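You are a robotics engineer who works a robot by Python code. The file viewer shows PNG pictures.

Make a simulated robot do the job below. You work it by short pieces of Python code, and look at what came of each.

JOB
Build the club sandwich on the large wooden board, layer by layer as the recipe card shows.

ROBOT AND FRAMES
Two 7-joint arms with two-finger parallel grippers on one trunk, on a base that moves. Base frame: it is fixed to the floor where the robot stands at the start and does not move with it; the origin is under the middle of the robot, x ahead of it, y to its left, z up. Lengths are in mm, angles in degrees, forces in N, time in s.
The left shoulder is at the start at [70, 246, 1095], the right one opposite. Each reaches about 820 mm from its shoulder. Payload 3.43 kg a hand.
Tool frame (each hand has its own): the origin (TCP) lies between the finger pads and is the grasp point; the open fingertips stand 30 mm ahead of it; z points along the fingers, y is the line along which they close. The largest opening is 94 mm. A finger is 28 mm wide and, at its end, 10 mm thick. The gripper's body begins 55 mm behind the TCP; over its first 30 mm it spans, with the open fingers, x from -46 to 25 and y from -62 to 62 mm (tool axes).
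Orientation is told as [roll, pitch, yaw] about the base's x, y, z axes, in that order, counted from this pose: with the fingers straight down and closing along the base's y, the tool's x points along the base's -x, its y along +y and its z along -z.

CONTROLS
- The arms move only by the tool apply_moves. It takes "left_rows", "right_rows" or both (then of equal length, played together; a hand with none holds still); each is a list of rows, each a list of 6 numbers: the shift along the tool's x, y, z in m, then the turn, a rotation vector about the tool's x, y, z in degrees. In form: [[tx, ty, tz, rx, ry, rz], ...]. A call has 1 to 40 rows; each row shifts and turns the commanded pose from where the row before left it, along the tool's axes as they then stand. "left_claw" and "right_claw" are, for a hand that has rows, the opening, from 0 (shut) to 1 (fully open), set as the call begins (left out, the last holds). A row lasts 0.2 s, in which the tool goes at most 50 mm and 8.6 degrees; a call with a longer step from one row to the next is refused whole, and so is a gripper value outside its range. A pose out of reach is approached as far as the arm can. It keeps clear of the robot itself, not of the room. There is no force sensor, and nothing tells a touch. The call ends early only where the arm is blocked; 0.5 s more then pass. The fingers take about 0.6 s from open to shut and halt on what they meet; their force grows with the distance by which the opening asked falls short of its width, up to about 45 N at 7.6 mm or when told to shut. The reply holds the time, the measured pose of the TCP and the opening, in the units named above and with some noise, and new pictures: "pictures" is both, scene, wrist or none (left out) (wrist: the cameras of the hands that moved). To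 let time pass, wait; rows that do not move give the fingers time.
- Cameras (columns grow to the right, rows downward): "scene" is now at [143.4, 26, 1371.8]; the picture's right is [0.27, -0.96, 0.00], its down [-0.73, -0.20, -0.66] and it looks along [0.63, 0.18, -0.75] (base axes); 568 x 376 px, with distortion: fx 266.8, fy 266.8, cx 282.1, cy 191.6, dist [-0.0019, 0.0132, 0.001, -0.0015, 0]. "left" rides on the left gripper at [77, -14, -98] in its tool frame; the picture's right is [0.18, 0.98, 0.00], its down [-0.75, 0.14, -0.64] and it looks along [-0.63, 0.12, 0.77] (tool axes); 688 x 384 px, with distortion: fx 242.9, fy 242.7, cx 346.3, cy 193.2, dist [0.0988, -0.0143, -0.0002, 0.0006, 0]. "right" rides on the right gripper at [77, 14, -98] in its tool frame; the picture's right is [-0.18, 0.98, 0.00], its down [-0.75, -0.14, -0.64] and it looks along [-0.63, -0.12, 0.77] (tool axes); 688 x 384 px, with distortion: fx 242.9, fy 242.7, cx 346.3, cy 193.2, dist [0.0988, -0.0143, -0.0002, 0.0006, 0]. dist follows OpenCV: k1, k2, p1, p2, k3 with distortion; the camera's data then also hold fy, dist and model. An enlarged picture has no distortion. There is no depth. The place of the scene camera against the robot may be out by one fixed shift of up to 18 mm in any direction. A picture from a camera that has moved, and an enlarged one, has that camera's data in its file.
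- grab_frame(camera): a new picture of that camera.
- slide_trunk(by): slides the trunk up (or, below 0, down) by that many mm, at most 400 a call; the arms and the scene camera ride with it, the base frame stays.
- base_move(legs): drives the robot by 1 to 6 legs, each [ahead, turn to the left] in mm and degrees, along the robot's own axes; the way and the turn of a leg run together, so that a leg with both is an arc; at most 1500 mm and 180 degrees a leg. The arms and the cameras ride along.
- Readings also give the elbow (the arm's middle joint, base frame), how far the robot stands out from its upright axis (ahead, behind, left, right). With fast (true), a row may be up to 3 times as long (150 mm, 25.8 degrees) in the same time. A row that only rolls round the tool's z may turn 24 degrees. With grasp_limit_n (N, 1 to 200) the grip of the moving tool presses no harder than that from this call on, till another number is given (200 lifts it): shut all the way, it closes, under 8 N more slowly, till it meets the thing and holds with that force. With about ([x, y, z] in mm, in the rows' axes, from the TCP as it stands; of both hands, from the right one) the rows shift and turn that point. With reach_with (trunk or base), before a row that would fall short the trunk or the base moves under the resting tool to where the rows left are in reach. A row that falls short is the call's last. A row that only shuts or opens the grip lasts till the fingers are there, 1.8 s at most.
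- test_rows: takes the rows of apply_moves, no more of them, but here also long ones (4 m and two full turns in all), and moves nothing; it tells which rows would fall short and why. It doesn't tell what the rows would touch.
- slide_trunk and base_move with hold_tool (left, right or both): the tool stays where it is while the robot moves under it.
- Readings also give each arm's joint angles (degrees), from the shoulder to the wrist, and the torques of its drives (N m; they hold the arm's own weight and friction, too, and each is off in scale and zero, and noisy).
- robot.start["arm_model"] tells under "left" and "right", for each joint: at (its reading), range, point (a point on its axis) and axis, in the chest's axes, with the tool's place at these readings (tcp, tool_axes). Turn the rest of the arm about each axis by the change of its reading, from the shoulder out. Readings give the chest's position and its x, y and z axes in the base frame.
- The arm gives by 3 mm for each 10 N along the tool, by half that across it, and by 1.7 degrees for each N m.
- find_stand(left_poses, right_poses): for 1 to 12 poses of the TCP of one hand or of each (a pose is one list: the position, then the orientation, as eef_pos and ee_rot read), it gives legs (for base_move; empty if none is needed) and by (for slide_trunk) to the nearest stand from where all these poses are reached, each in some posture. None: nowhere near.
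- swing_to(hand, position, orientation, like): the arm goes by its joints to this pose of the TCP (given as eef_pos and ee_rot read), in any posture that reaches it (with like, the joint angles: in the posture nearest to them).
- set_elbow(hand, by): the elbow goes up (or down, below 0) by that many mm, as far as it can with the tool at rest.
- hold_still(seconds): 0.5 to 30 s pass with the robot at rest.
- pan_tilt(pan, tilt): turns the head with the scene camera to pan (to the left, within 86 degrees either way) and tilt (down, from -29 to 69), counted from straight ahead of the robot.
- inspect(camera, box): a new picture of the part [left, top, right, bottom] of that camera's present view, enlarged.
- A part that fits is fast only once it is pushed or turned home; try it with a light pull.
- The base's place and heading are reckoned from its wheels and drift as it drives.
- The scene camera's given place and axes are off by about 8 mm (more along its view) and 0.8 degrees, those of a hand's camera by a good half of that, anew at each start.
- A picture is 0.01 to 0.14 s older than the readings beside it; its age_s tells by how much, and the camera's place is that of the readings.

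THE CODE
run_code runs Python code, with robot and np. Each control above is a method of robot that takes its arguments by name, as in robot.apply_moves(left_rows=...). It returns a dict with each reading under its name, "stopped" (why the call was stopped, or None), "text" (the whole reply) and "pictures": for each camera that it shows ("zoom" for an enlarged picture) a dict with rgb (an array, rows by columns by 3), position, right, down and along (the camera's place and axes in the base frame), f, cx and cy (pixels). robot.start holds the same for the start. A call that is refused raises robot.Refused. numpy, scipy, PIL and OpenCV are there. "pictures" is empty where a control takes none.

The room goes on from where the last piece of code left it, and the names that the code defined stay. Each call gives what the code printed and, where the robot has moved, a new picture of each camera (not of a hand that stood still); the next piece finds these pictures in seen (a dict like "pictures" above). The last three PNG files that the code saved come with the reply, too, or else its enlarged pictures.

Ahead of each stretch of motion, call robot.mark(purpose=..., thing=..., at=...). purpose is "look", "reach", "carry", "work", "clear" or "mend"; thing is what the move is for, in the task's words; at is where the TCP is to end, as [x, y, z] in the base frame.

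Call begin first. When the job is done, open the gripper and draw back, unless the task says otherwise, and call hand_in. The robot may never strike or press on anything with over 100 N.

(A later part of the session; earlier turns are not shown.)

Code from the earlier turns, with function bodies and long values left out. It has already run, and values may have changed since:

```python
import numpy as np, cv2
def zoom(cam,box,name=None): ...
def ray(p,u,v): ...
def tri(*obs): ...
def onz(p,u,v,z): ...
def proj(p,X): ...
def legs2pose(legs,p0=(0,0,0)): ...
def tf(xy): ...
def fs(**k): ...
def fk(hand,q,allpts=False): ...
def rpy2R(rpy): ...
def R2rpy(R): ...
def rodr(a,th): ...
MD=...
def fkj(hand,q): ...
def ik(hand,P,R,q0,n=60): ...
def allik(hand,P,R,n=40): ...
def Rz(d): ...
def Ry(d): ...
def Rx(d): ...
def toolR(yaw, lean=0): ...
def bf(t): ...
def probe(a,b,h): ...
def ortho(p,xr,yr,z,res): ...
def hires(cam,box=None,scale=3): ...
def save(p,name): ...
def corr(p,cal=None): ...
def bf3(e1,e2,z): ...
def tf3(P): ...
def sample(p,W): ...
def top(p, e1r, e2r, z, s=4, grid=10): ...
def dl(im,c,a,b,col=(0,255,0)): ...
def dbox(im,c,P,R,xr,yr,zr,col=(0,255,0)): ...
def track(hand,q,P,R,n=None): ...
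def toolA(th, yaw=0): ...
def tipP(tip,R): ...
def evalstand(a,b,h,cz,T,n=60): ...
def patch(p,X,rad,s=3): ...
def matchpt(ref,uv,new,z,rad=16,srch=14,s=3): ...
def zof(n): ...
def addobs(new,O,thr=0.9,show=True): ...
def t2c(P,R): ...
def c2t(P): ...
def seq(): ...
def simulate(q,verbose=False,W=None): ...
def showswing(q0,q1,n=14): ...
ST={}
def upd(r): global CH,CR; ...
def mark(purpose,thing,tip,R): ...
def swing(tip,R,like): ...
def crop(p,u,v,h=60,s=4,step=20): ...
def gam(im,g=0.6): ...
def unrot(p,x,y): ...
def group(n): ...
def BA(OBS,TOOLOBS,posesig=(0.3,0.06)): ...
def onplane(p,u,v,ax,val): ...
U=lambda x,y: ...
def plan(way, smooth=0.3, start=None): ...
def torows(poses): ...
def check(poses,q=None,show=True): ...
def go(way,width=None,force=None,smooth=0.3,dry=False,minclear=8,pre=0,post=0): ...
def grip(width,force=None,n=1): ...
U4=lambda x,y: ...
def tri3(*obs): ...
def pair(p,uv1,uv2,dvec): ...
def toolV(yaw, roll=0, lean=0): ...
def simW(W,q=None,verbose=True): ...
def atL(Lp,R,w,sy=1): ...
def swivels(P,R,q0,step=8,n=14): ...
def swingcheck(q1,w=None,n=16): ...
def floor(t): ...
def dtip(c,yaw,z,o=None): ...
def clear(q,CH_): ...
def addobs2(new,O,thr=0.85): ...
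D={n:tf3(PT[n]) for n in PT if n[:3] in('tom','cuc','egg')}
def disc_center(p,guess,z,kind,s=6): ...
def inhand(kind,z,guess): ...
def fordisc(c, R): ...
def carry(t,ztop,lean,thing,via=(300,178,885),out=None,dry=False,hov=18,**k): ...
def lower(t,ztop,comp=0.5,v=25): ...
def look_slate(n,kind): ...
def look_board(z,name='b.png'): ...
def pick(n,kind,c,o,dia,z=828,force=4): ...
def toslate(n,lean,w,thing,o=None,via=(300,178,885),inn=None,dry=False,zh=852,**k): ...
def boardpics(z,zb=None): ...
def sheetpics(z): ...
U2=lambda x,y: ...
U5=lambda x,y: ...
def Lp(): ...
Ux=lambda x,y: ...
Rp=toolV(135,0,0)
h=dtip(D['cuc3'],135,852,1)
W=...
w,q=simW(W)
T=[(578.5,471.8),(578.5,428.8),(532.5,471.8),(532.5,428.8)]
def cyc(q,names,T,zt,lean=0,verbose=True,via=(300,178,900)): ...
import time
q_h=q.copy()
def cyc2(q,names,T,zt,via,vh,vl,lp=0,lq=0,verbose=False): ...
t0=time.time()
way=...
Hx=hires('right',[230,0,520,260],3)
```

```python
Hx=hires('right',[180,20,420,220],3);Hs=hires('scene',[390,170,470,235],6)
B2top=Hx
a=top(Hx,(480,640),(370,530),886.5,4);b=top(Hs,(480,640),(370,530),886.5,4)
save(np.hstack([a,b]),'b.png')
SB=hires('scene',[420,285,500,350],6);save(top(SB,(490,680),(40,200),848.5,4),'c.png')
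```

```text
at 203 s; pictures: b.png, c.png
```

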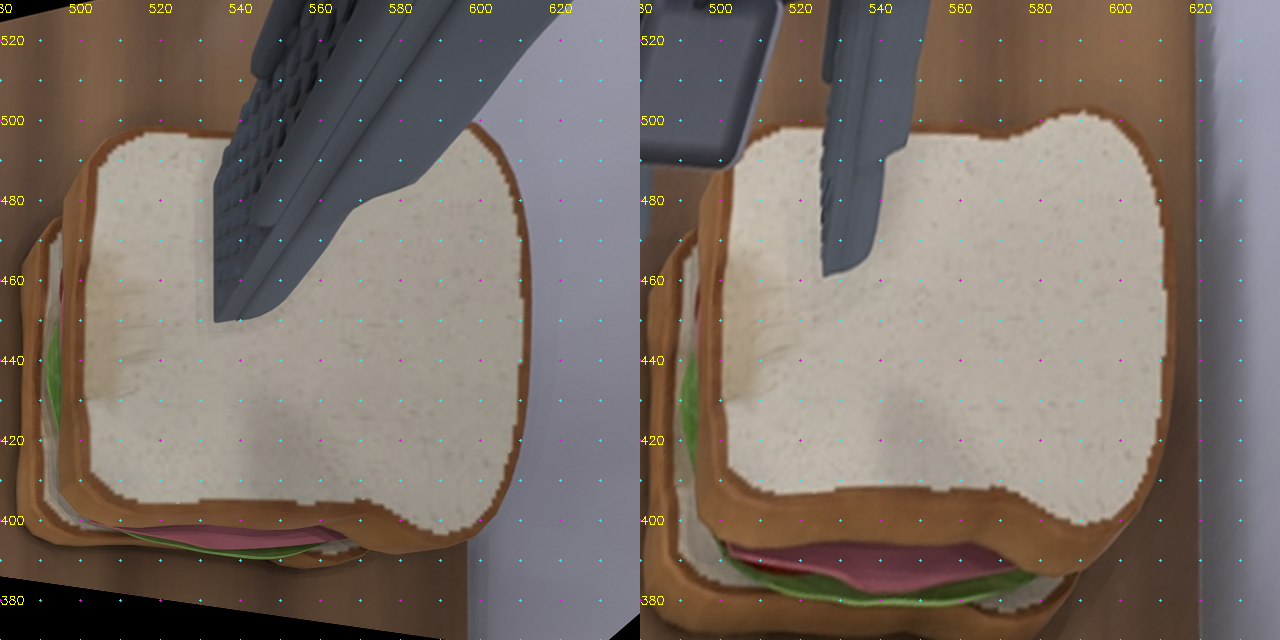

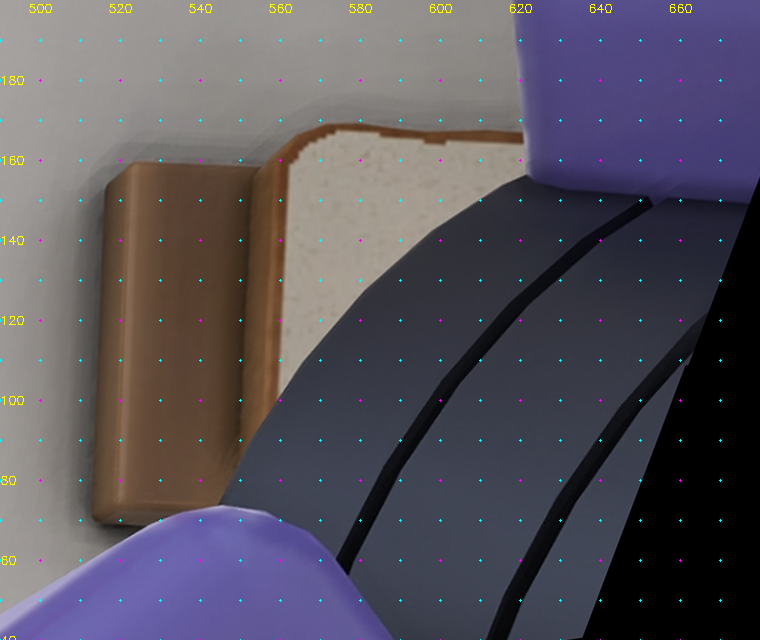

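```python
Rp=toolV(135,0,0);VIA=(315,190,888)
h=dtip(D['cuc3'],135,852,0.5)
mark('reach','first cucumber slice',dtip(D['cuc3'],135,828.5,0.5),Rp)
way=[((455,405,918),toolA(82),150),(VIA,toolV(120),190,41),(h+[8,3,14],Rp,150),(h,Rp,70)]
r=go(way,width=45.5,smooth=0.45)
H,c=look_slate('cuc3','cuc');save(np.rot90(H['rgb'],2).copy(),'a.png');save(top(H,(170,260),(60,140),832.5,7),'b.png')
```

```text
sim: 17 rows, card 64 wall 97 joint margin 9 err 0.1 lowest body 937 [ 123   18   15  132 -100  -27  100] el [ 311.  176. 1383.]
t 207.1 stopped None tip [208.4 104.4 851.8] w 44.9 q [ 122   21   16  131 -102  -30  101] el [ 324.  184. 1379.] err [ 1.2  1.6 -0.2] [0.14, 0.14, -0.1]
cuc3 seen [205.7 103.1 832.5] 18.11 616 was [206.9 103.  832.5]
at 207 s; pictures: scene, right, a.png, b.png
```

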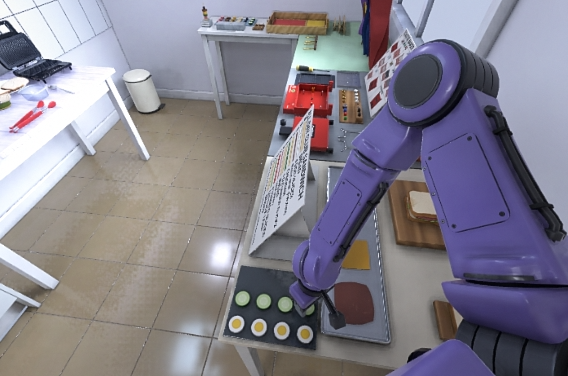

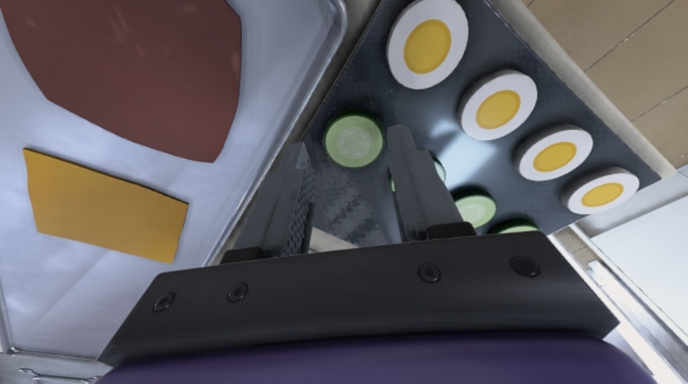

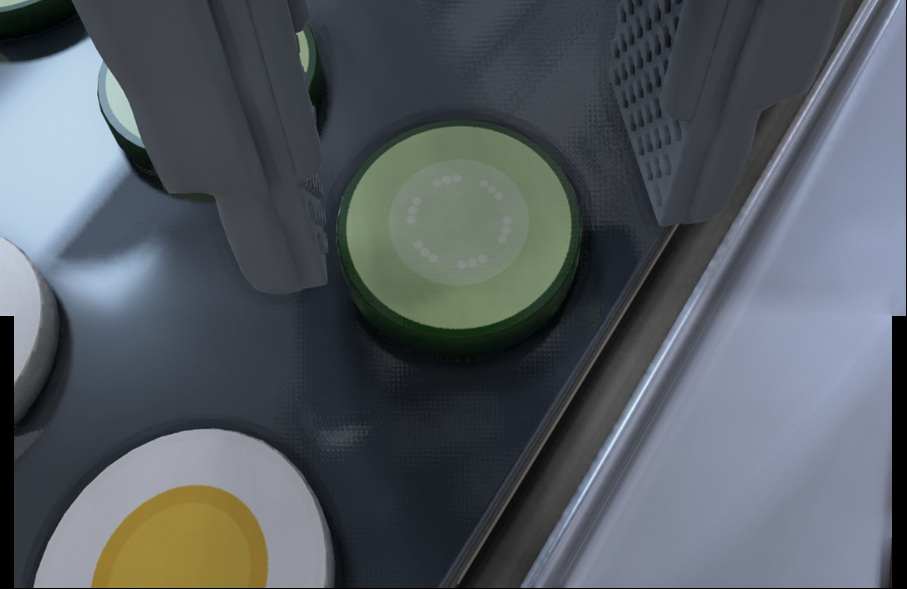

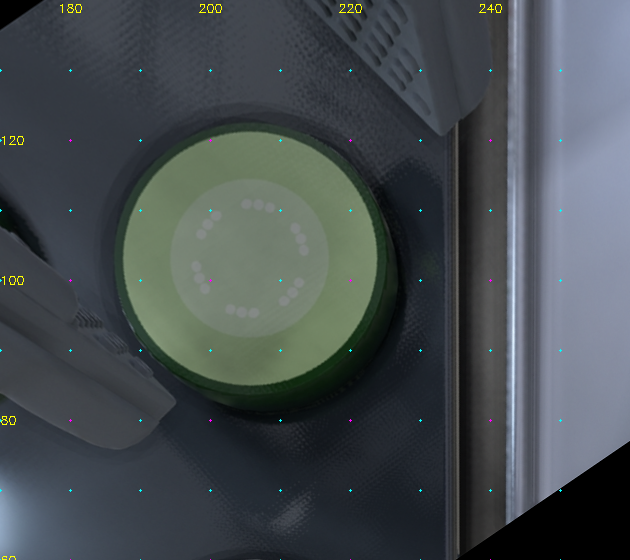

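```python
ok=pick('cuc3','cuc',c,0,38.3,z=828);print(ok)
```

```text
sim: 5 rows, card 76 wall 249 joint margin 13 err 0.0 lowest body 913 [ 116   20   17  128 -106  -31  104] el [ 313.  193. 1353.]
t 208.6 stopped None tip [207.3 103.  828.5] w 44.9 q [ 116   21   17  128 -107  -31  105] el [ 316.  194. 1352.] err [2.6 0.6 0.5] [0.21, 0.21, -0.2]
t 209.3 stopped None tip [206.2 103.3 828.1] w 39.1 q [ 116   21   17  128 -107  -31  104] el [ 316.  194. 1356.] err [1.6 0.9 0.1] [0.21, 0.21, -0.2]
disc [206.1 104.6 832.5] r 18.28 n 628 in tool [-1.  -0.8 25.6]
True
at 209 s; pictures: scene, right, c.png
```

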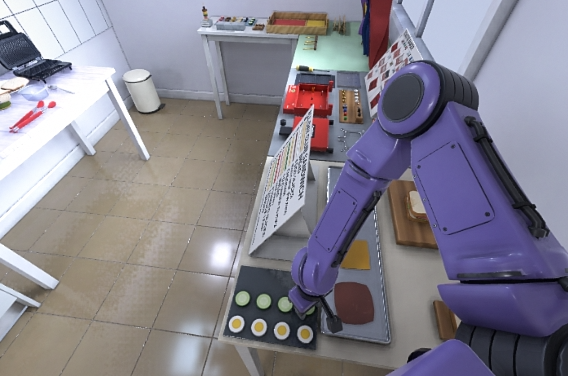

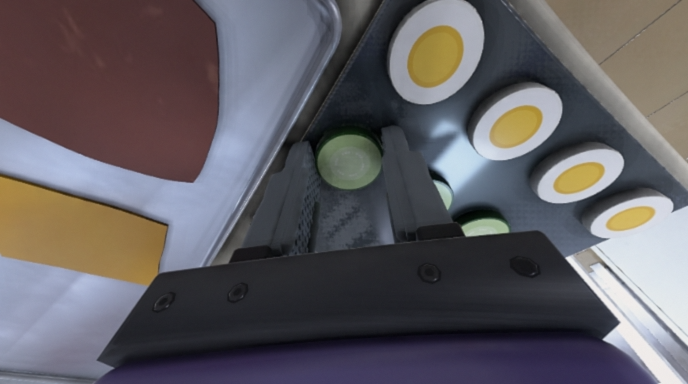

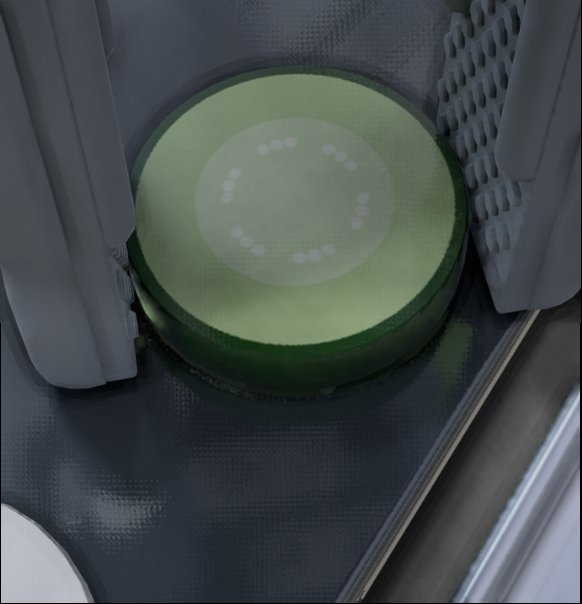

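```python
TC=[(579,471.8),(579,429.2),(533,471.8),(533,429.2)];ZC=894.2
r=carry(TC[0],ZC,0,'first cucumber slice',via=VIA)
Hx=hires('right',[220,0,480,230],3);save(np.rot90(Hx['rgb'],2).copy(),'a.png');save(top(Hx,(480,640),(370,530),886.5,4),'b.png')
cc=disc_center(Hx,ST['P']+ST['R']@ST['hold'],(ST['P']+ST['R']@ST['hold'])[2],'cuc');print(cc,ST['P']+ST['R']@ST['hold'])
```

```text
sim: 20 rows, card 63 wall 22 joint margin 10 err 0.2 lowest body 917 [119  66   2  52 -17 -67  58] el [ 533.  180. 1290.]
t 213.8 stopped None tip [576.4 469.8 907.8] w 39.1 q [119  65   1  52 -16 -66  58] el [ 534.  182. 1290.] err [-1.9 -1.3  0. ] [0.07, -0.07, -0.2]
(array([579. , 470.6, 912.2]), np.float64(18.25), 638) [577.7 470.  912.2]
at 214 s; pictures: scene, right, a.png, b.png
```

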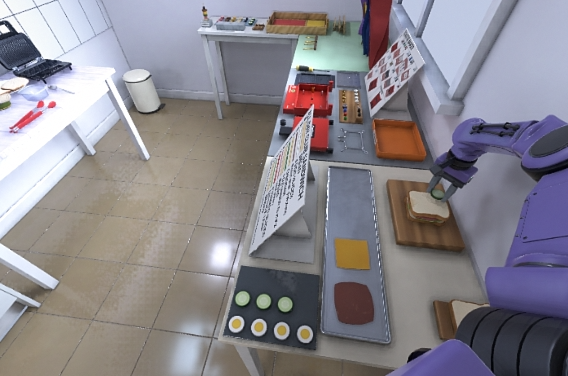

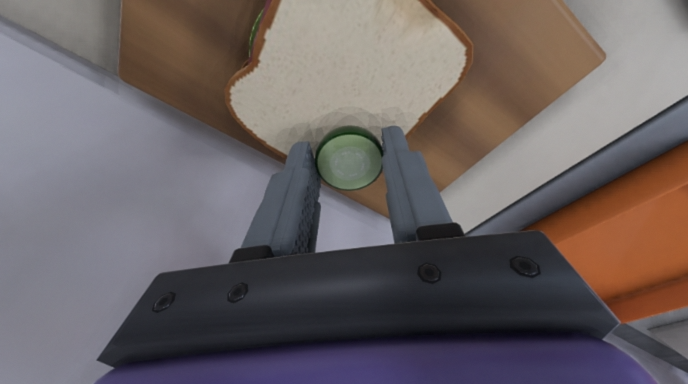

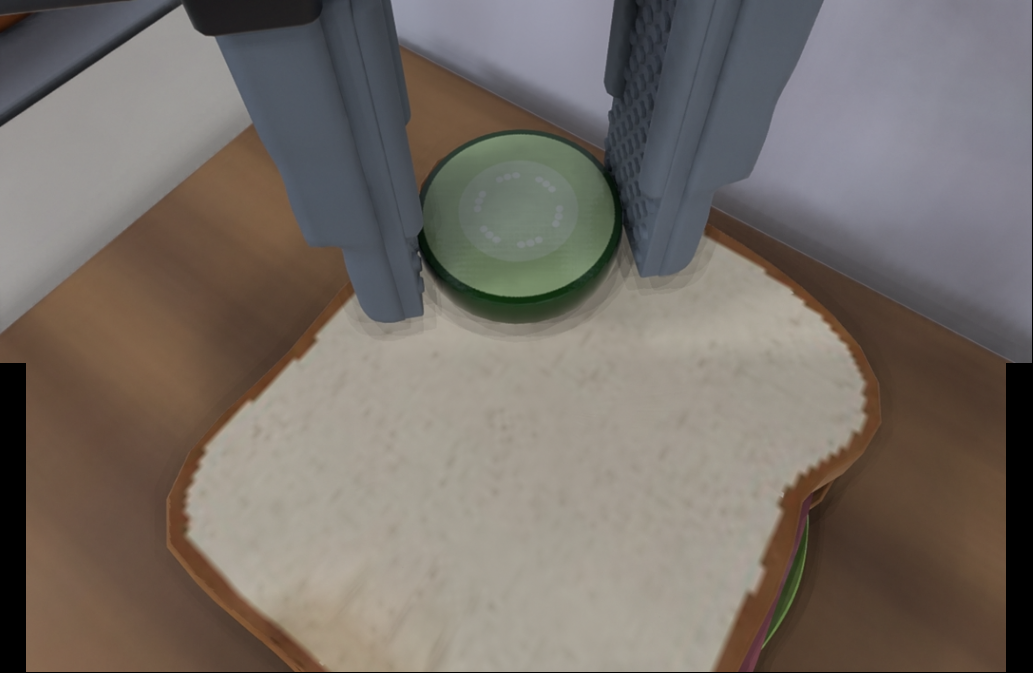

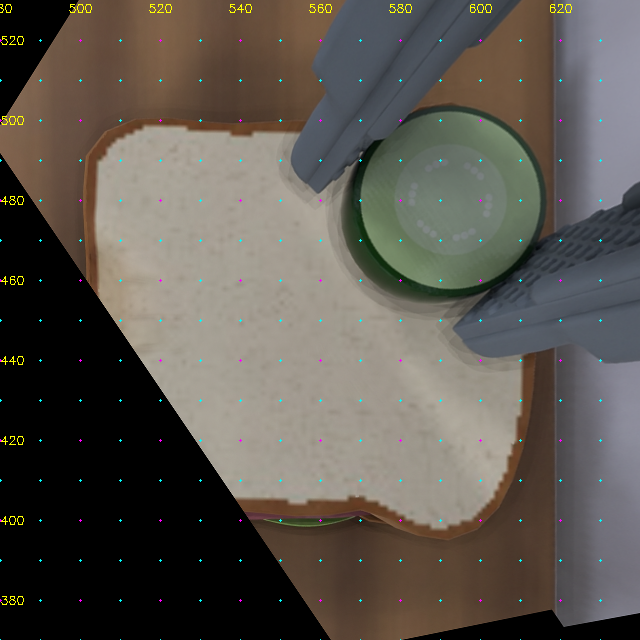

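```python
lower(TC[0],ZC,comp=0)
r=toslate('cuc2',0,46,'second cucumber slice',o=6,via=VIA)
H,c=look_slate('cuc2','cuc');save(np.rot90(H['rgb'],2).copy(),'a.png')
Hs=hires('scene',[400,178,458,230],6);save(top(Hs,(480,640),(370,530),ZC,4),'c.png')
```

```text
sim: 4 rows, card 294 wall 22 joint margin 47 err 0.0 lowest body 975 [113  65   5  49 -14 -65  55] el [ 527.  185. 1279.]
t 215.1 stopped None tip [578.1 471.2 889.1] w 39.1 q [112  64   5  49 -13 -65  55] el [ 523.  184. 1279.] err [-0.2  0.1 -0.7] [0.14, -0.14, -0.2]
slice top centre at [578.9 471.9 893.5]
t 215.6 stopped None tip [578.2 471.4 888.9] w 46.0 q [112  64   5  48 -13 -65  55] el [ 523.  184. 1279.] err [-0.2  0.3 -0.9] [0.14, -0.14, -0.2]
sim: 22 rows, card 50 wall 22 joint margin 11 err 0.1 lowest body 937 [122   8  20 125 -87 -25  94] el [ 263.  159. 1384.]
t 220.4 stopped None tip [156.3  97.7 852.8] w 46.0 q [123   5  18 125 -86 -20  93] el [ 248.  142. 1389.] err [ 1.4 -0.3  0.8] [-0.07, 0.07, 0.1]
cuc2 seen [150.2 104.2 832.5] 18.24 622 was [150.7 102.4 832.5]
at 220 s; pictures: scene, right, b.png, a.png, c.png
```

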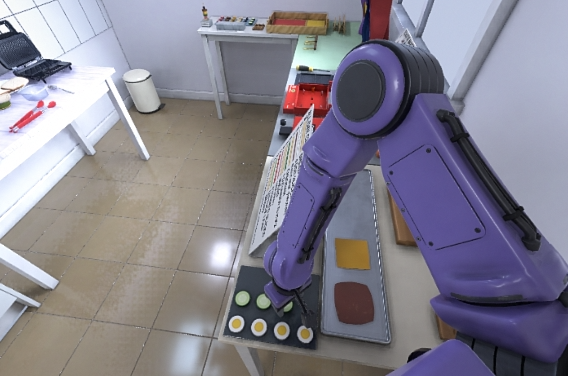

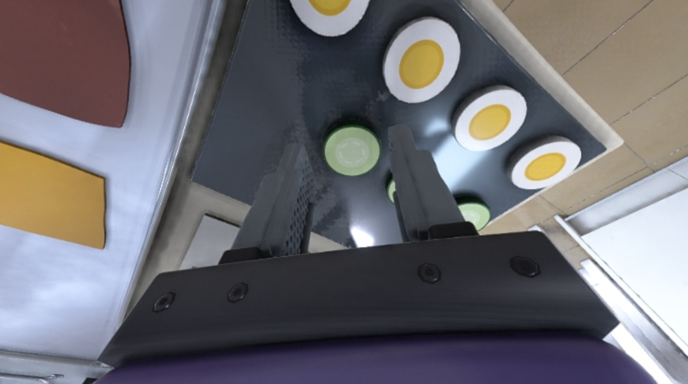

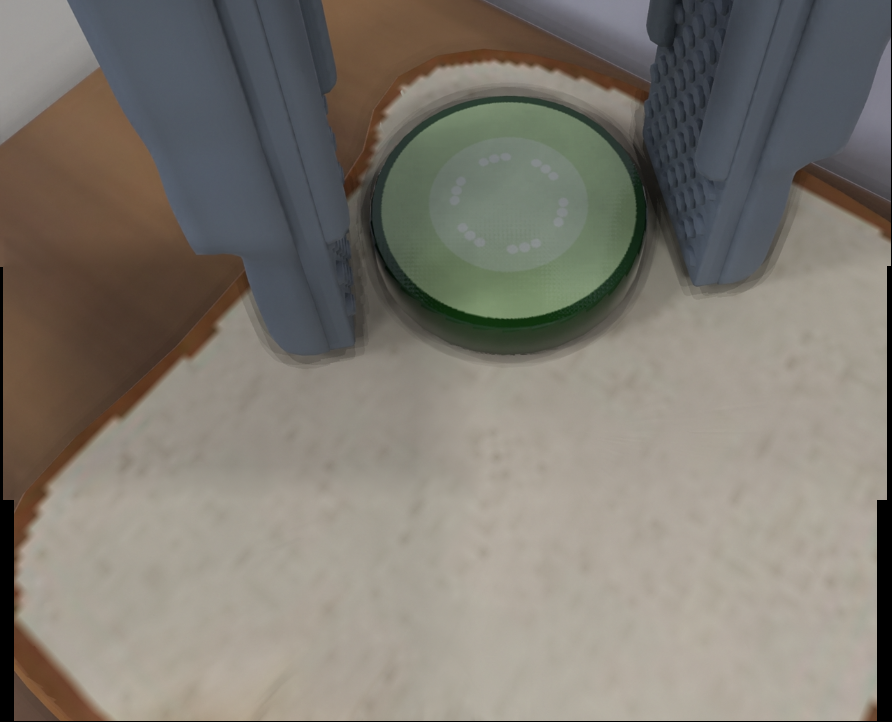

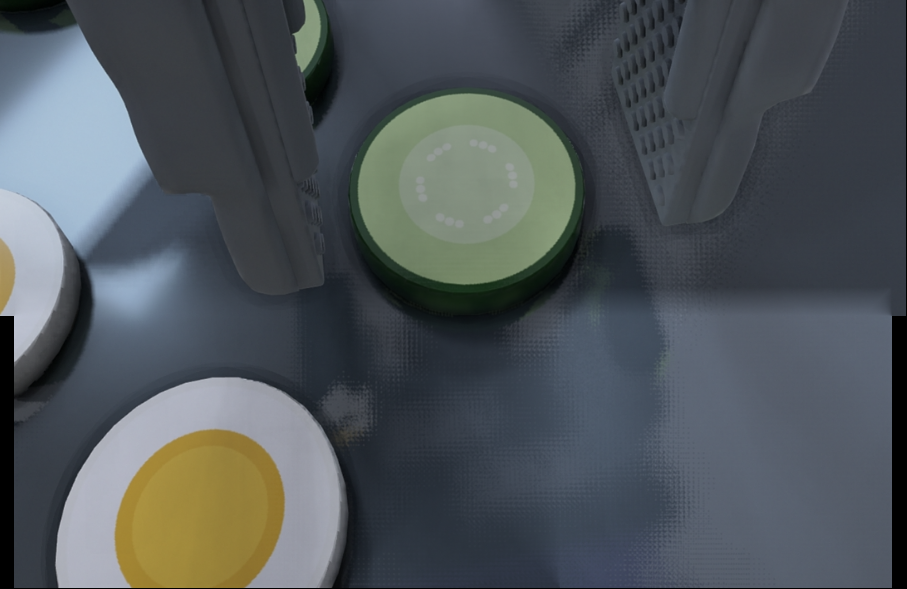

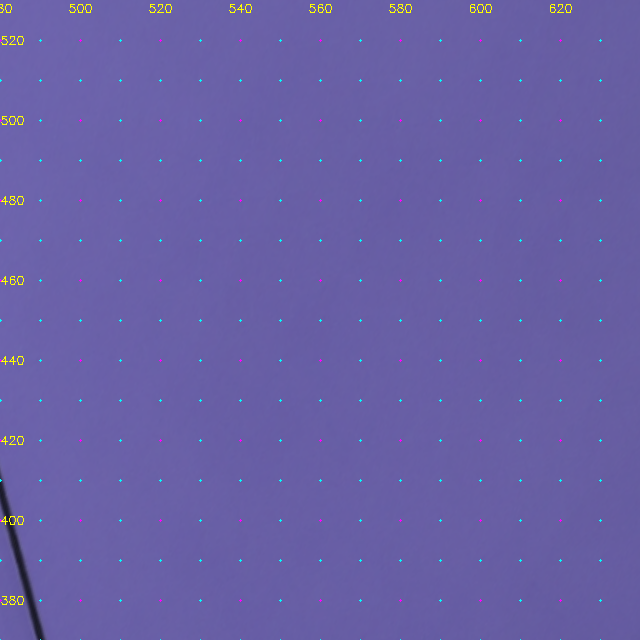

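```python
ok=pick('cuc2','cuc',c,6.5,38.6,z=828);print(ok)
if ok:
    r=carry(TC[1],ZC,0,'second cucumber slice',via=VIA)
    Hx=hires('right',[220,0,480,230],3);save(np.rot90(Hx['rgb'],2).copy(),'a.png');save(top(Hx,(480,640),(370,530),ZC,4),'b.png')
    p=ST['P']+ST['R']@ST['hold'];print(disc_center(Hx,p,p[2],'cuc'),p)
```

```text
sim: 5 rows, card 77 wall 285 joint margin 19 err 0.0 lowest body 913 [118   3  17 122 -92 -19  99] el [ 237.  150. 1369.]
t 222.0 stopped None tip [154.2  98.8 825.9] w 46.0 q [118   3  17 122 -93 -19  99] el [ 235.  151. 1368.] err [ 0.3  0.1 -2.1] [-0.07, 0.07, 0.1]
t 223.5 stopped None tip [154.   98.3 826.2] w 38.6 q [118   3  17 122 -93 -19  99] el [ 236.  149. 1369.] err [ 0.1 -0.4 -1.8] [-0.07, 0.07, -0.0]
disc [150.8 104.6 832.5] r 18.28 n 625 in tool [-6.7 -2.2 23.7]
True
sim: 21 rows, card 48 wall 26 joint margin 10 err 0.1 lowest body 917 [145  67 -20  71 -26 -58  61] el [ 559.  155. 1326.]
t 228.3 stopped None tip [573.1 425.  906.3] w 38.6 q [142  65 -21  70 -22 -57  59] el [ 552.  160. 1329.] err [-1.1  0.4  0.4] [0.07, 0.21, -0.0]
(array([578. , 427.4, 912.6]), np.float64(17.89), 620) [579.4 428.1 912.6]
at 228 s; pictures: scene, right, c.png, a.png, b.png
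```

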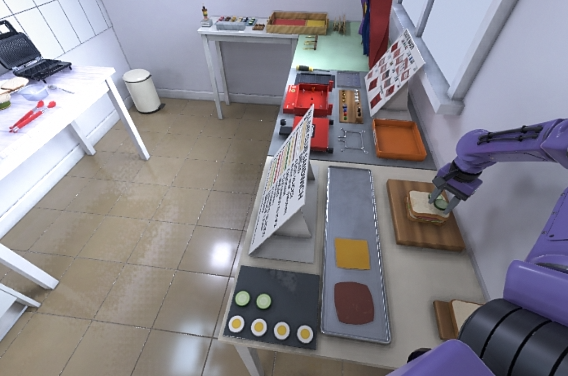

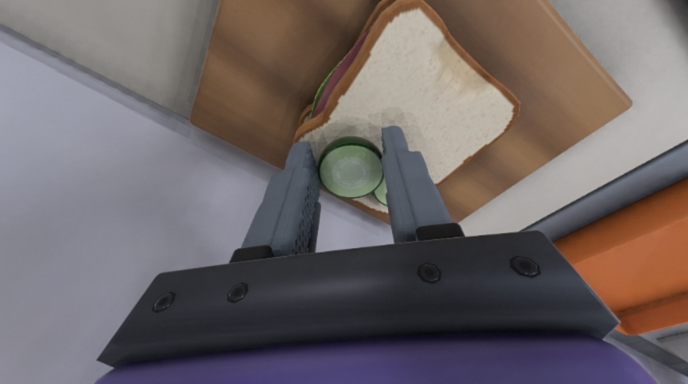

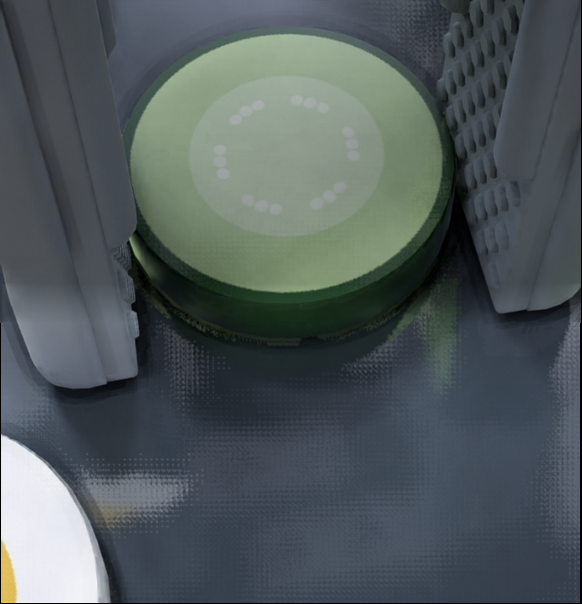

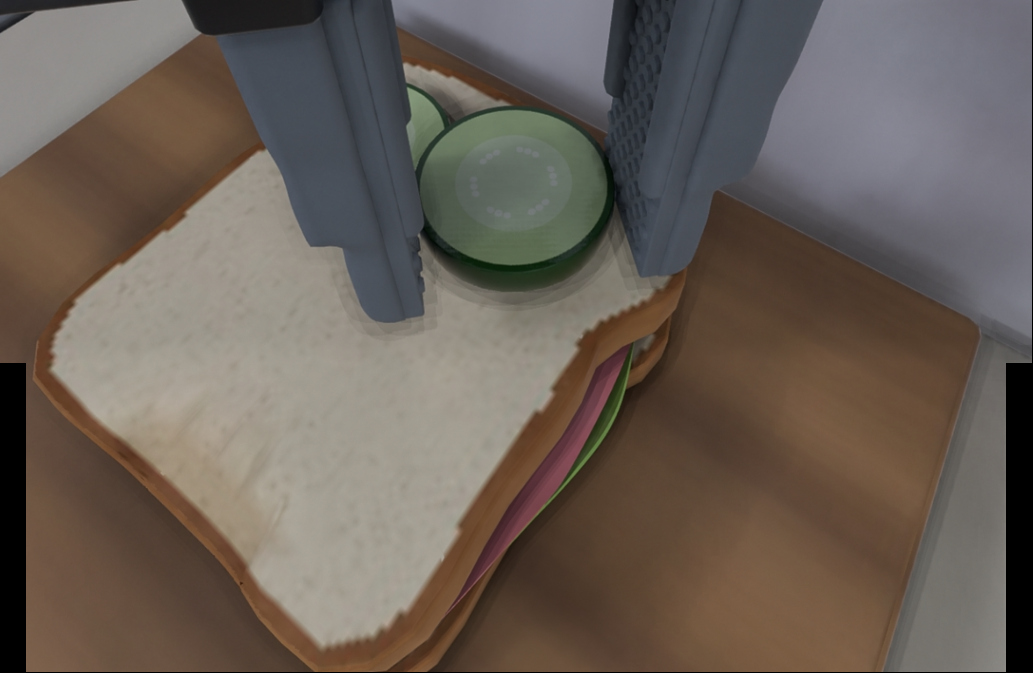

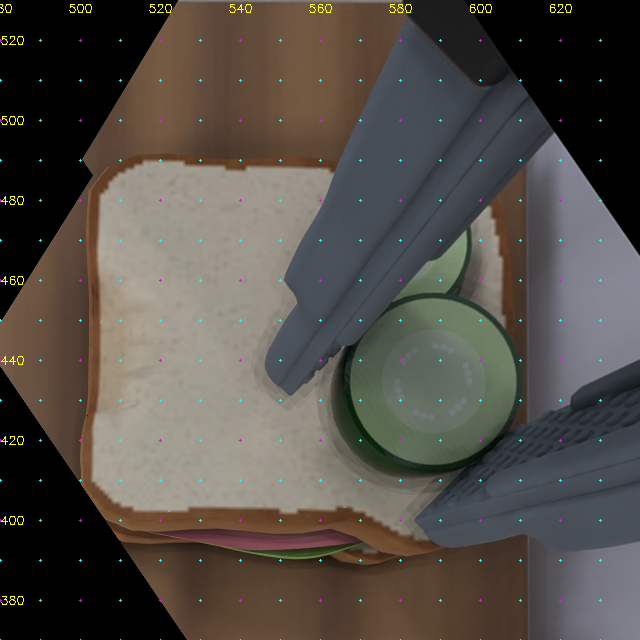

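```python
def rehold(kind,r0):
    H=hires('right',[295,85,405,215],5);p=ST['P']+ST['R']@ST['hold'];z=p[2];cz=tf3(corr(H)['position'])[2]
    for i in range(3):
        c,rr,n=disc_center(H,p,z,kind);z=cz-(cz-z)*r0/rr;p=c
    c,rr,n=disc_center(H,p,z,kind);h=ST['R'].T@(c-ST['P']);print('in tool now',h,'was',ST['hold'],rr,n);return H,h
H,h=rehold('cuc',18.27);save(np.rot90(H['rgb'],2).copy(),'c.png')
```

```text
in tool now [-7.  -2.  26.3] was [-6.7 -2.2 23.7] 18.28 633
at 228 s; pictures: c.png
```

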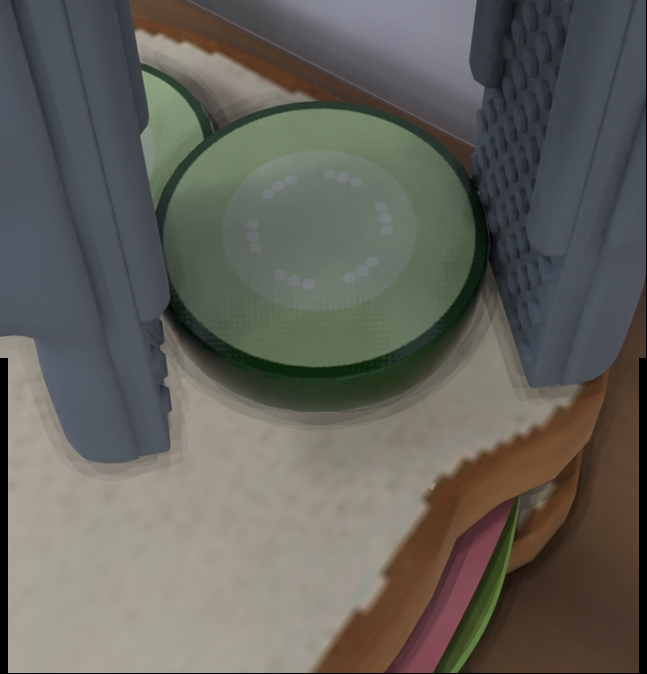

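```python
ST['hold']=h.copy()
lower((579.3,429.0),ZC-0.3,comp=0)
r=toslate('cuc1',0,46,'third cucumber slice',o=6,via=VIA)
H,c=look_slate('cuc1','cuc');save(np.rot90(H['rgb'],2).copy(),'a.png')
```

```text
sim: 4 rows, card 290 wall 26 joint margin 29 err 0.0 lowest body 975 [137  66 -17  68 -22 -56  59] el [ 551.  161. 1318.]
t 229.4 stopped None tip [574.7 423.9 888. ] w 38.6 q [138  66 -18  69 -22 -55  58] el [ 551.  162. 1319.] err [ 0.5 -0.2 -2.2] [0.07, 0.21, -0.0]
slice top centre at [579.7 428.8 891.7]
t 229.9 stopped None tip [574.7 424.  887.6] w 45.7 q [138  66 -18  69 -22 -55  58] el [ 551.  162. 1319.] err [ 0.4 -0.1 -2.6] [0.07, 0.21, -0.0]
sim: 24 rows, card 38 wall 26 joint margin 12 err 0.3 lowest body 937 [123  -5  20 116 -56 -19  71] el [ 209.  113. 1389.]
t 235.1 stopped None tip [ 99.2  98.2 850.8] w 45.7 q [124  -8  19 116 -50 -17  66] el [ 201.  104. 1392.] err [-0.2 -0.  -1.2] [-0.07, -0.07, -0.2]
cuc1 seen [ 94.3 104.3 832.5] 18.22 623 was [ 95.1 102.5 832.5]
at 235 s; pictures: scene, right, b.png, a.png
```

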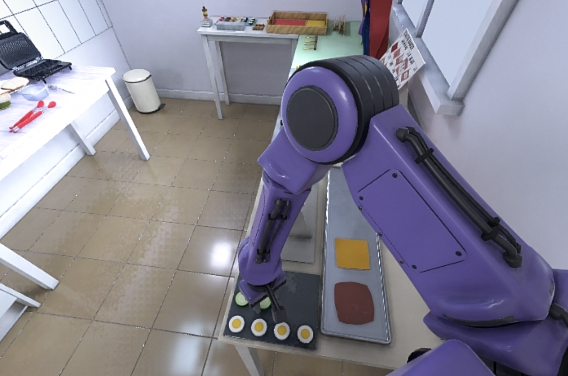

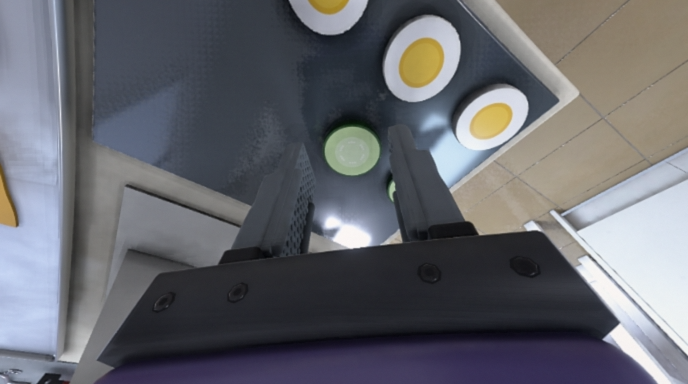

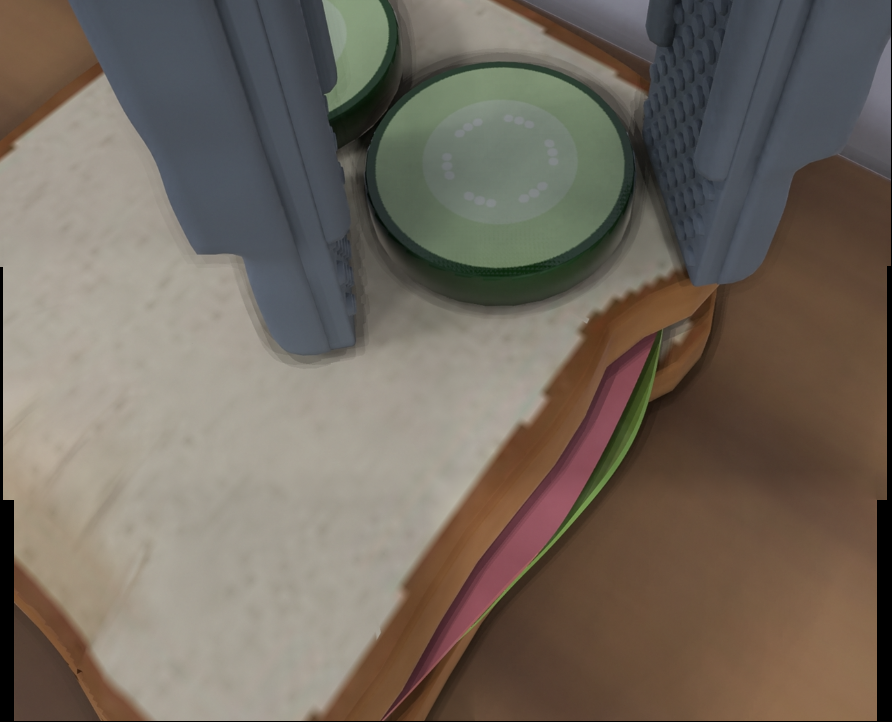

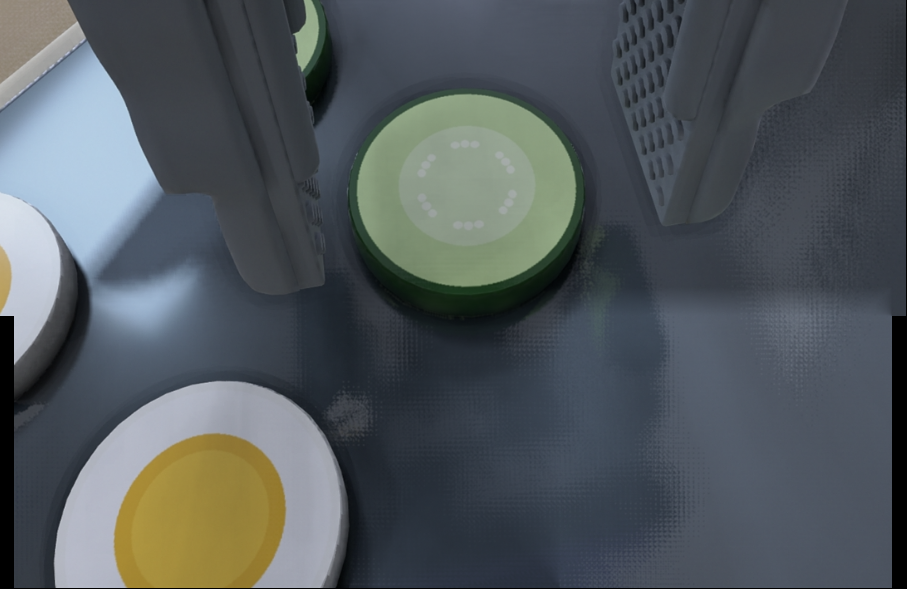

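```python
def simcycle(q,n,t,zt,nn,o=6,lp=0,lq=0,lpn=0,via=VIA,viab=None,vh=120,vhb=120,vl=0,vlb=0,out=None,inn=None,show=False,pickup=True):
    Rp,Rq=toolV(135,0,lp),toolV(45,0,lq);res=[]
    def run(way,start,q,sm):
        ps=plan(way,sm,start);w,q=check(ps,q,show);res.append(w);return ps[-1],q
    st=(tipP(dtip(D[n],135,852,o),Rp),Rp);tip=dtip(D[n],135,828,o)
    st,q=run([(tip+[0,0,8],Rp,50),(tip,Rp,28)],st,q,.25);qp=q
    h=dtip(t,45,zt+14,o)
    st,q=run([(tip+[0,0,30],Rp,90)]+([(tip+out,Rp,150)] if out is not None else [])+[(via,toolV(vh,0,vl),190),(h+[-25,-25,22],Rq,190,41),(h,Rq,90),(h-[0,0,18],Rq,45)],st,q,.45);qq=q
    if nn is not None:
        t0=h-[0,0,18];Rn=toolV(135,0,lpn);h2=dtip(D[nn],135,852,o)
        st,q=run([(t0+[0,0,26],Rq,80),(t0+[-25,-25,42],Rq,150),(viab or via,toolV(vhb,0,vlb),190,41)]+([(h2+inn,Rn,170)] if inn is not None else [])+[(h2+[3,-3,14],Rn,150),(h2,Rn,70)],st,q,.45)
    r=np.array(res);return np.round([r[:,0].min(),r[:,1].min(),r[:,2].min(),r[:,3].max()],1),np.round(qp),np.round(qq),q
for kw in [{},dict(vhb=135),dict(vhb=105),dict(vh=135),dict(vh=105),dict(vlb=6),dict(vlb=-6),dict(viab=(315,150,888)),dict(viab=(300,215,888)),dict(via=(315,150,888),viab=VIA)]:
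    a=simcycle(ST['q'],'cuc1',TC[2],ZC,'cuc0',**kw);b=simcycle(a[3],'cuc0',TC[3],ZC,None,**{k:v for k,v in kw.items()})
    print(kw,a[0],a[1],a[2],'|',b[0],b[1],b[2])
```

```text
{} [28.9 71.2 11.9  0.3] [120. -11.  17. 113. -52. -13.  67.] [118.  59.  -2.  58. -12. -60.  59.] | [28.5 71.2 12.4  0.3] [114.  -8.  24. 102. -49. -26.  69.] [135.  61. -15.  73. -22. -52.  62.]
{'vhb': 135} [28.8 71.2 11.9  0.3] [120. -11.  17. 113. -52. -13.  67.] [118.  59.  -2.  58. -12. -60.  59.] | [28.5 69.3 12.4  0.3] [113.  -6.  26. 102. -54. -28.  73.] [135.  62. -14.  73. -24. -52.  64.]
{'vhb': 105} [29.  71.2 11.9  0.3] [120. -11.  17. 113. -52. -13.  67.] [118.  59.  -2.  58. -12. -60.  59.] | [28.5 71.2 12.4  0.3] [115.  -9.  23. 102. -47. -25.  67.] [134.  60. -16.  73. -20. -51.  62.]
{'vh': 135} [28.9 71.2 11.9  0.3] [120. -11.  17. 113. -52. -13.  67.] [118.  58.  -3.  58. -10. -59.  58.] | [28.8 71.2 12.4  0.3] [115. -10.  23. 102. -45. -24.  65.] [133.  59. -17.  73. -18. -51.  60.]
{'vh': 105} [28.9 71.2 11.9  0.3] [120. -11.  17. 113. -52. -13.  67.] [118.  60.  -1.  58. -13. -60.  60.] | [29.1 66.5 12.4  0.3] [114.  -7.  25. 102. -52. -28.  71.] [136.  63. -14.  73. -25. -53.  65.]
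{'vlb': 6} [36.3 71.2  8.5  0.3] [120. -11.  17. 113. -52. -13.  67.] [118.  59.  -2.  58. -12. -60.  59.] | [28.5 71.2 11.4  0.3] [116. -12.  22. 102. -42. -23.  62.] [133.  59. -17.  73. -17. -50.  60.]
{'vlb': -6} [15.2 71.2 11.9  0.3] [120. -11.  17. 113. -52. -13.  67.] [118.  59.  -2.  58. -12. -60.  59.] | [28.5 70.5 12.4  0.3] [114.  -6.  25. 102. -52. -28.  72.] [135.  61. -15.  73. -23. -52.  64.]
{'viab': (315, 150, 888)} [36.3 71.2  6.1  0.3] [120. -11.  17. 113. -52. -13.  67.] [118.  59.  -2.  58. -12. -60.  59.] | [28.5 71.2 12.4  0.3] [115. -10.  23. 102. -46. -25.  66.] [134.  60. -16.  73. -20. -51.  61.]
{'viab': (300, 215, 888)} [11.3 71.2 11.9  0.3] [120. -11.  17. 113. -52. -13.  67.] [118.  59.  -2.  58. -12. -60.  59.] | [28.5 71.2 12.4  0.3] [114.  -8.  24. 102. -50. -26.  70.] [135.  61. -15.  73. -22. -52.  63.]
{'via': (315, 150, 888), 'viab': (315, 190, 888)} [28.9 71.2  6.6  0.3] [120. -11.  17. 113. -52. -13.  67.] [118.  60.  -0.  58. -15. -60.  61.] | [50.2 71.2  6.3  0.3] [112.  -4.  27. 102. -56. -30.  75.] [ 100.   21.  -54.   74. -132.   66.  159.]
at 235 s; pictures: none, as the robot has not moved
```

```python
VIA=(315,176,886)
ok=pick('cuc1','cuc',c+[0.5,-0.3,0],6,38.6,z=828.5,force=5);print(ok)
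if ok:
    r=carry(TC[2],ZC,0,'third cucumber slice',via=VIA)
    Hx=hires('right',[220,0,480,230],3);save(np.rot90(Hx['rgb'],2).copy(),'a.png');save(top(Hx,(480,640),(370,530),ZC,4),'b.png')
    H,h=rehold('cuc',18.27)
```

```text
sim: 5 rows, card 73 wall 309 joint margin 12 err 0.0 lowest body 914 [120 -11  17 113 -52 -14  67] el [ 186.  102. 1373.]
t 236.5 stopped None tip [ 98.5  99.3 828.6] w 45.7 q [120 -11  17 113 -51 -14  66] el [ 188.  105. 1370.] err [0.2 0.4 0.1] [-0.07, -0.07, -0.3]
t 238.1 stopped None tip [ 98.8  99.5 828.1] w 38.7 q [120 -11  17 113 -51 -14  66] el [ 188.  105. 1370.] err [ 0.6  0.6 -0.4] [-0.07, -0.07, -0.3]
disc [ 94.4 104.3 832.5] r 18.21 n 633 in tool [-6.6 -0.2 25.6]
True
sim: 22 rows, card 42 wall 72 joint margin 10 err 0.3 lowest body 918 [123  59  -5  60 -14 -61  61] el [ 510.  188. 1313.]
t 242.9 stopped None tip [528.1 466.7 909.7] w 38.7 q [124  58  -6  60 -12 -61  60] el [ 510.  188. 1319.] err [-0.3 -0.5  1.9] [0.07, -0.07, 0.1]
in tool now [-5.7 -0.2 27.2] was [-6.6 -0.2 25.6] 18.27 634
at 243 s; pictures: scene, right, c.png, a.png, b.png
```

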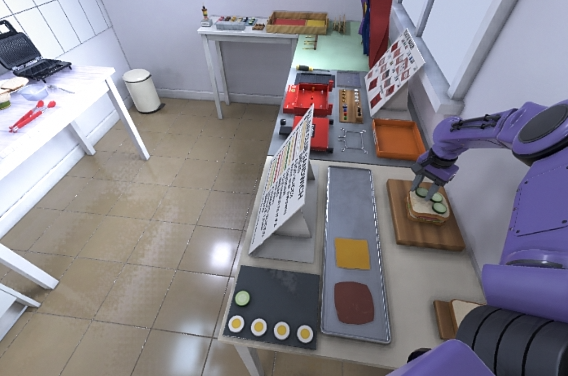

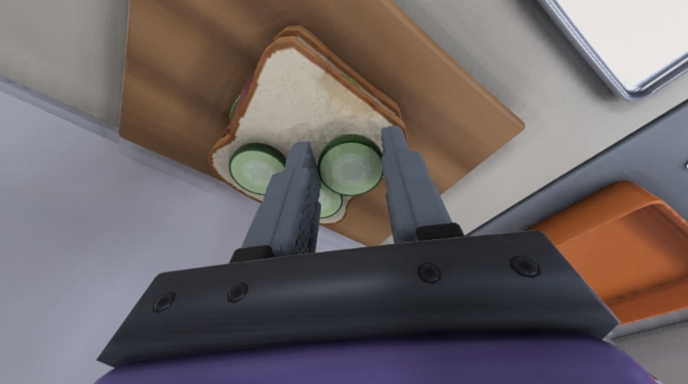

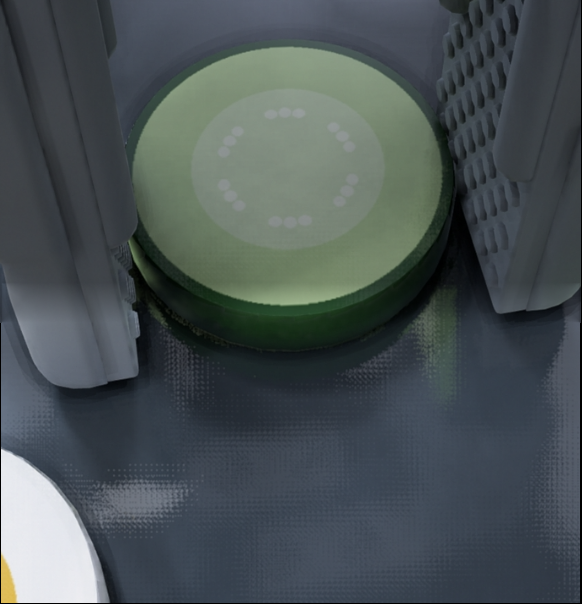

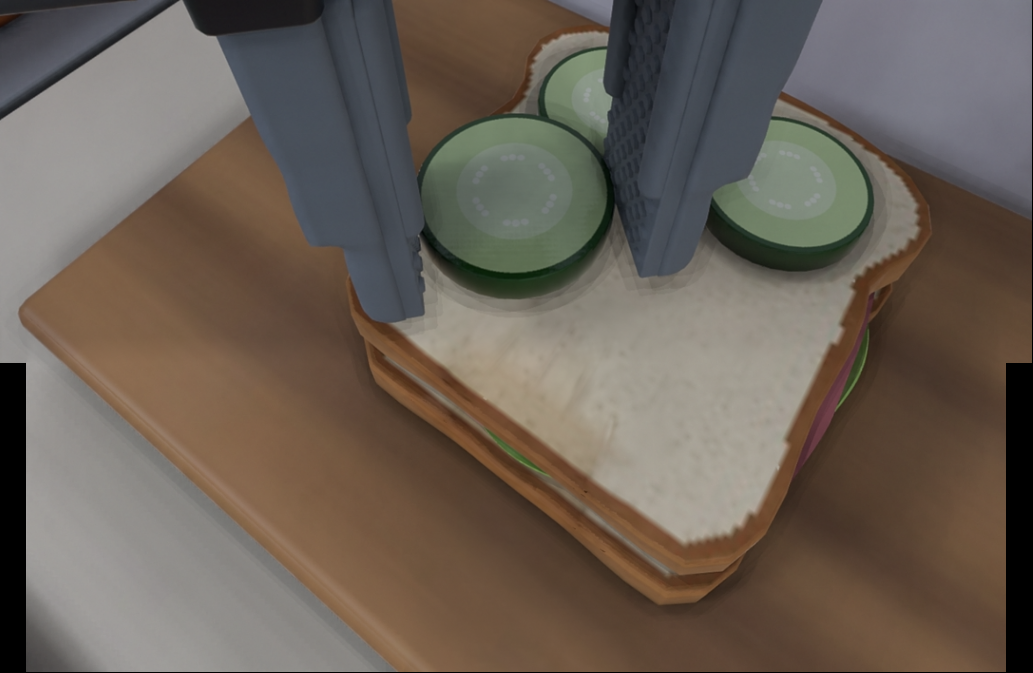

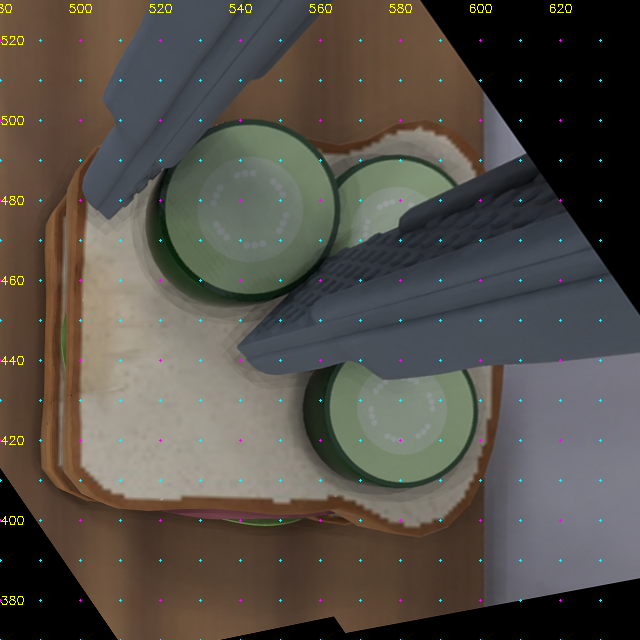

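```python
ST['hold']=h.copy()
lower((533,471.8),ZC-0.2,comp=0)
r=toslate('cuc0',0,46,'fourth cucumber slice',o=6,via=VIA)
H,c=look_slate('cuc0','cuc');save(np.rot90(H['rgb'],2).copy(),'a.png')
```

```text
sim: 4 rows, card 244 wall 71 joint margin 48 err 0.0 lowest body 976 [119  59  -3  58 -11 -60  59] el [ 506.  192. 1301.]
t 244.2 stopped None tip [528.1 468.  891.9] w 38.7 q [119  58  -3  58 -11 -60  59] el [ 501.  193. 1301.] err [-1.   0.2  0.7] [0.07, -0.21, 0.2]
slice top centre at [532.1 472.1 894.7]
t 245.1 stopped None tip [528.2 468.3 892.4] w 46.7 q [118  58  -3  58 -11 -60  59] el [ 501.  193. 1301.] err [-0.8  0.5  1.2] [0.0, -0.14, 0.2]
sim: 25 rows, card 37 wall 71 joint margin 10 err 0.3 lowest body 937 [119  -7  25 105 -44 -27  66] el [ 196.  111. 1371.]
t 250.5 stopped None tip [ 46.1  95.7 852.9] w 46.7 q [119  -7  25 106 -46 -27  67] el [ 197.  113. 1372.] err [ 2.8 -1.8  0.9] [-0.07, 0.21, -0.3]
cuc0 seen [ 38.2 105.  832.5] 18.16 619 was [ 39.2 101.8 832.5]
at 251 s; pictures: scene, right, b.png, a.png
```

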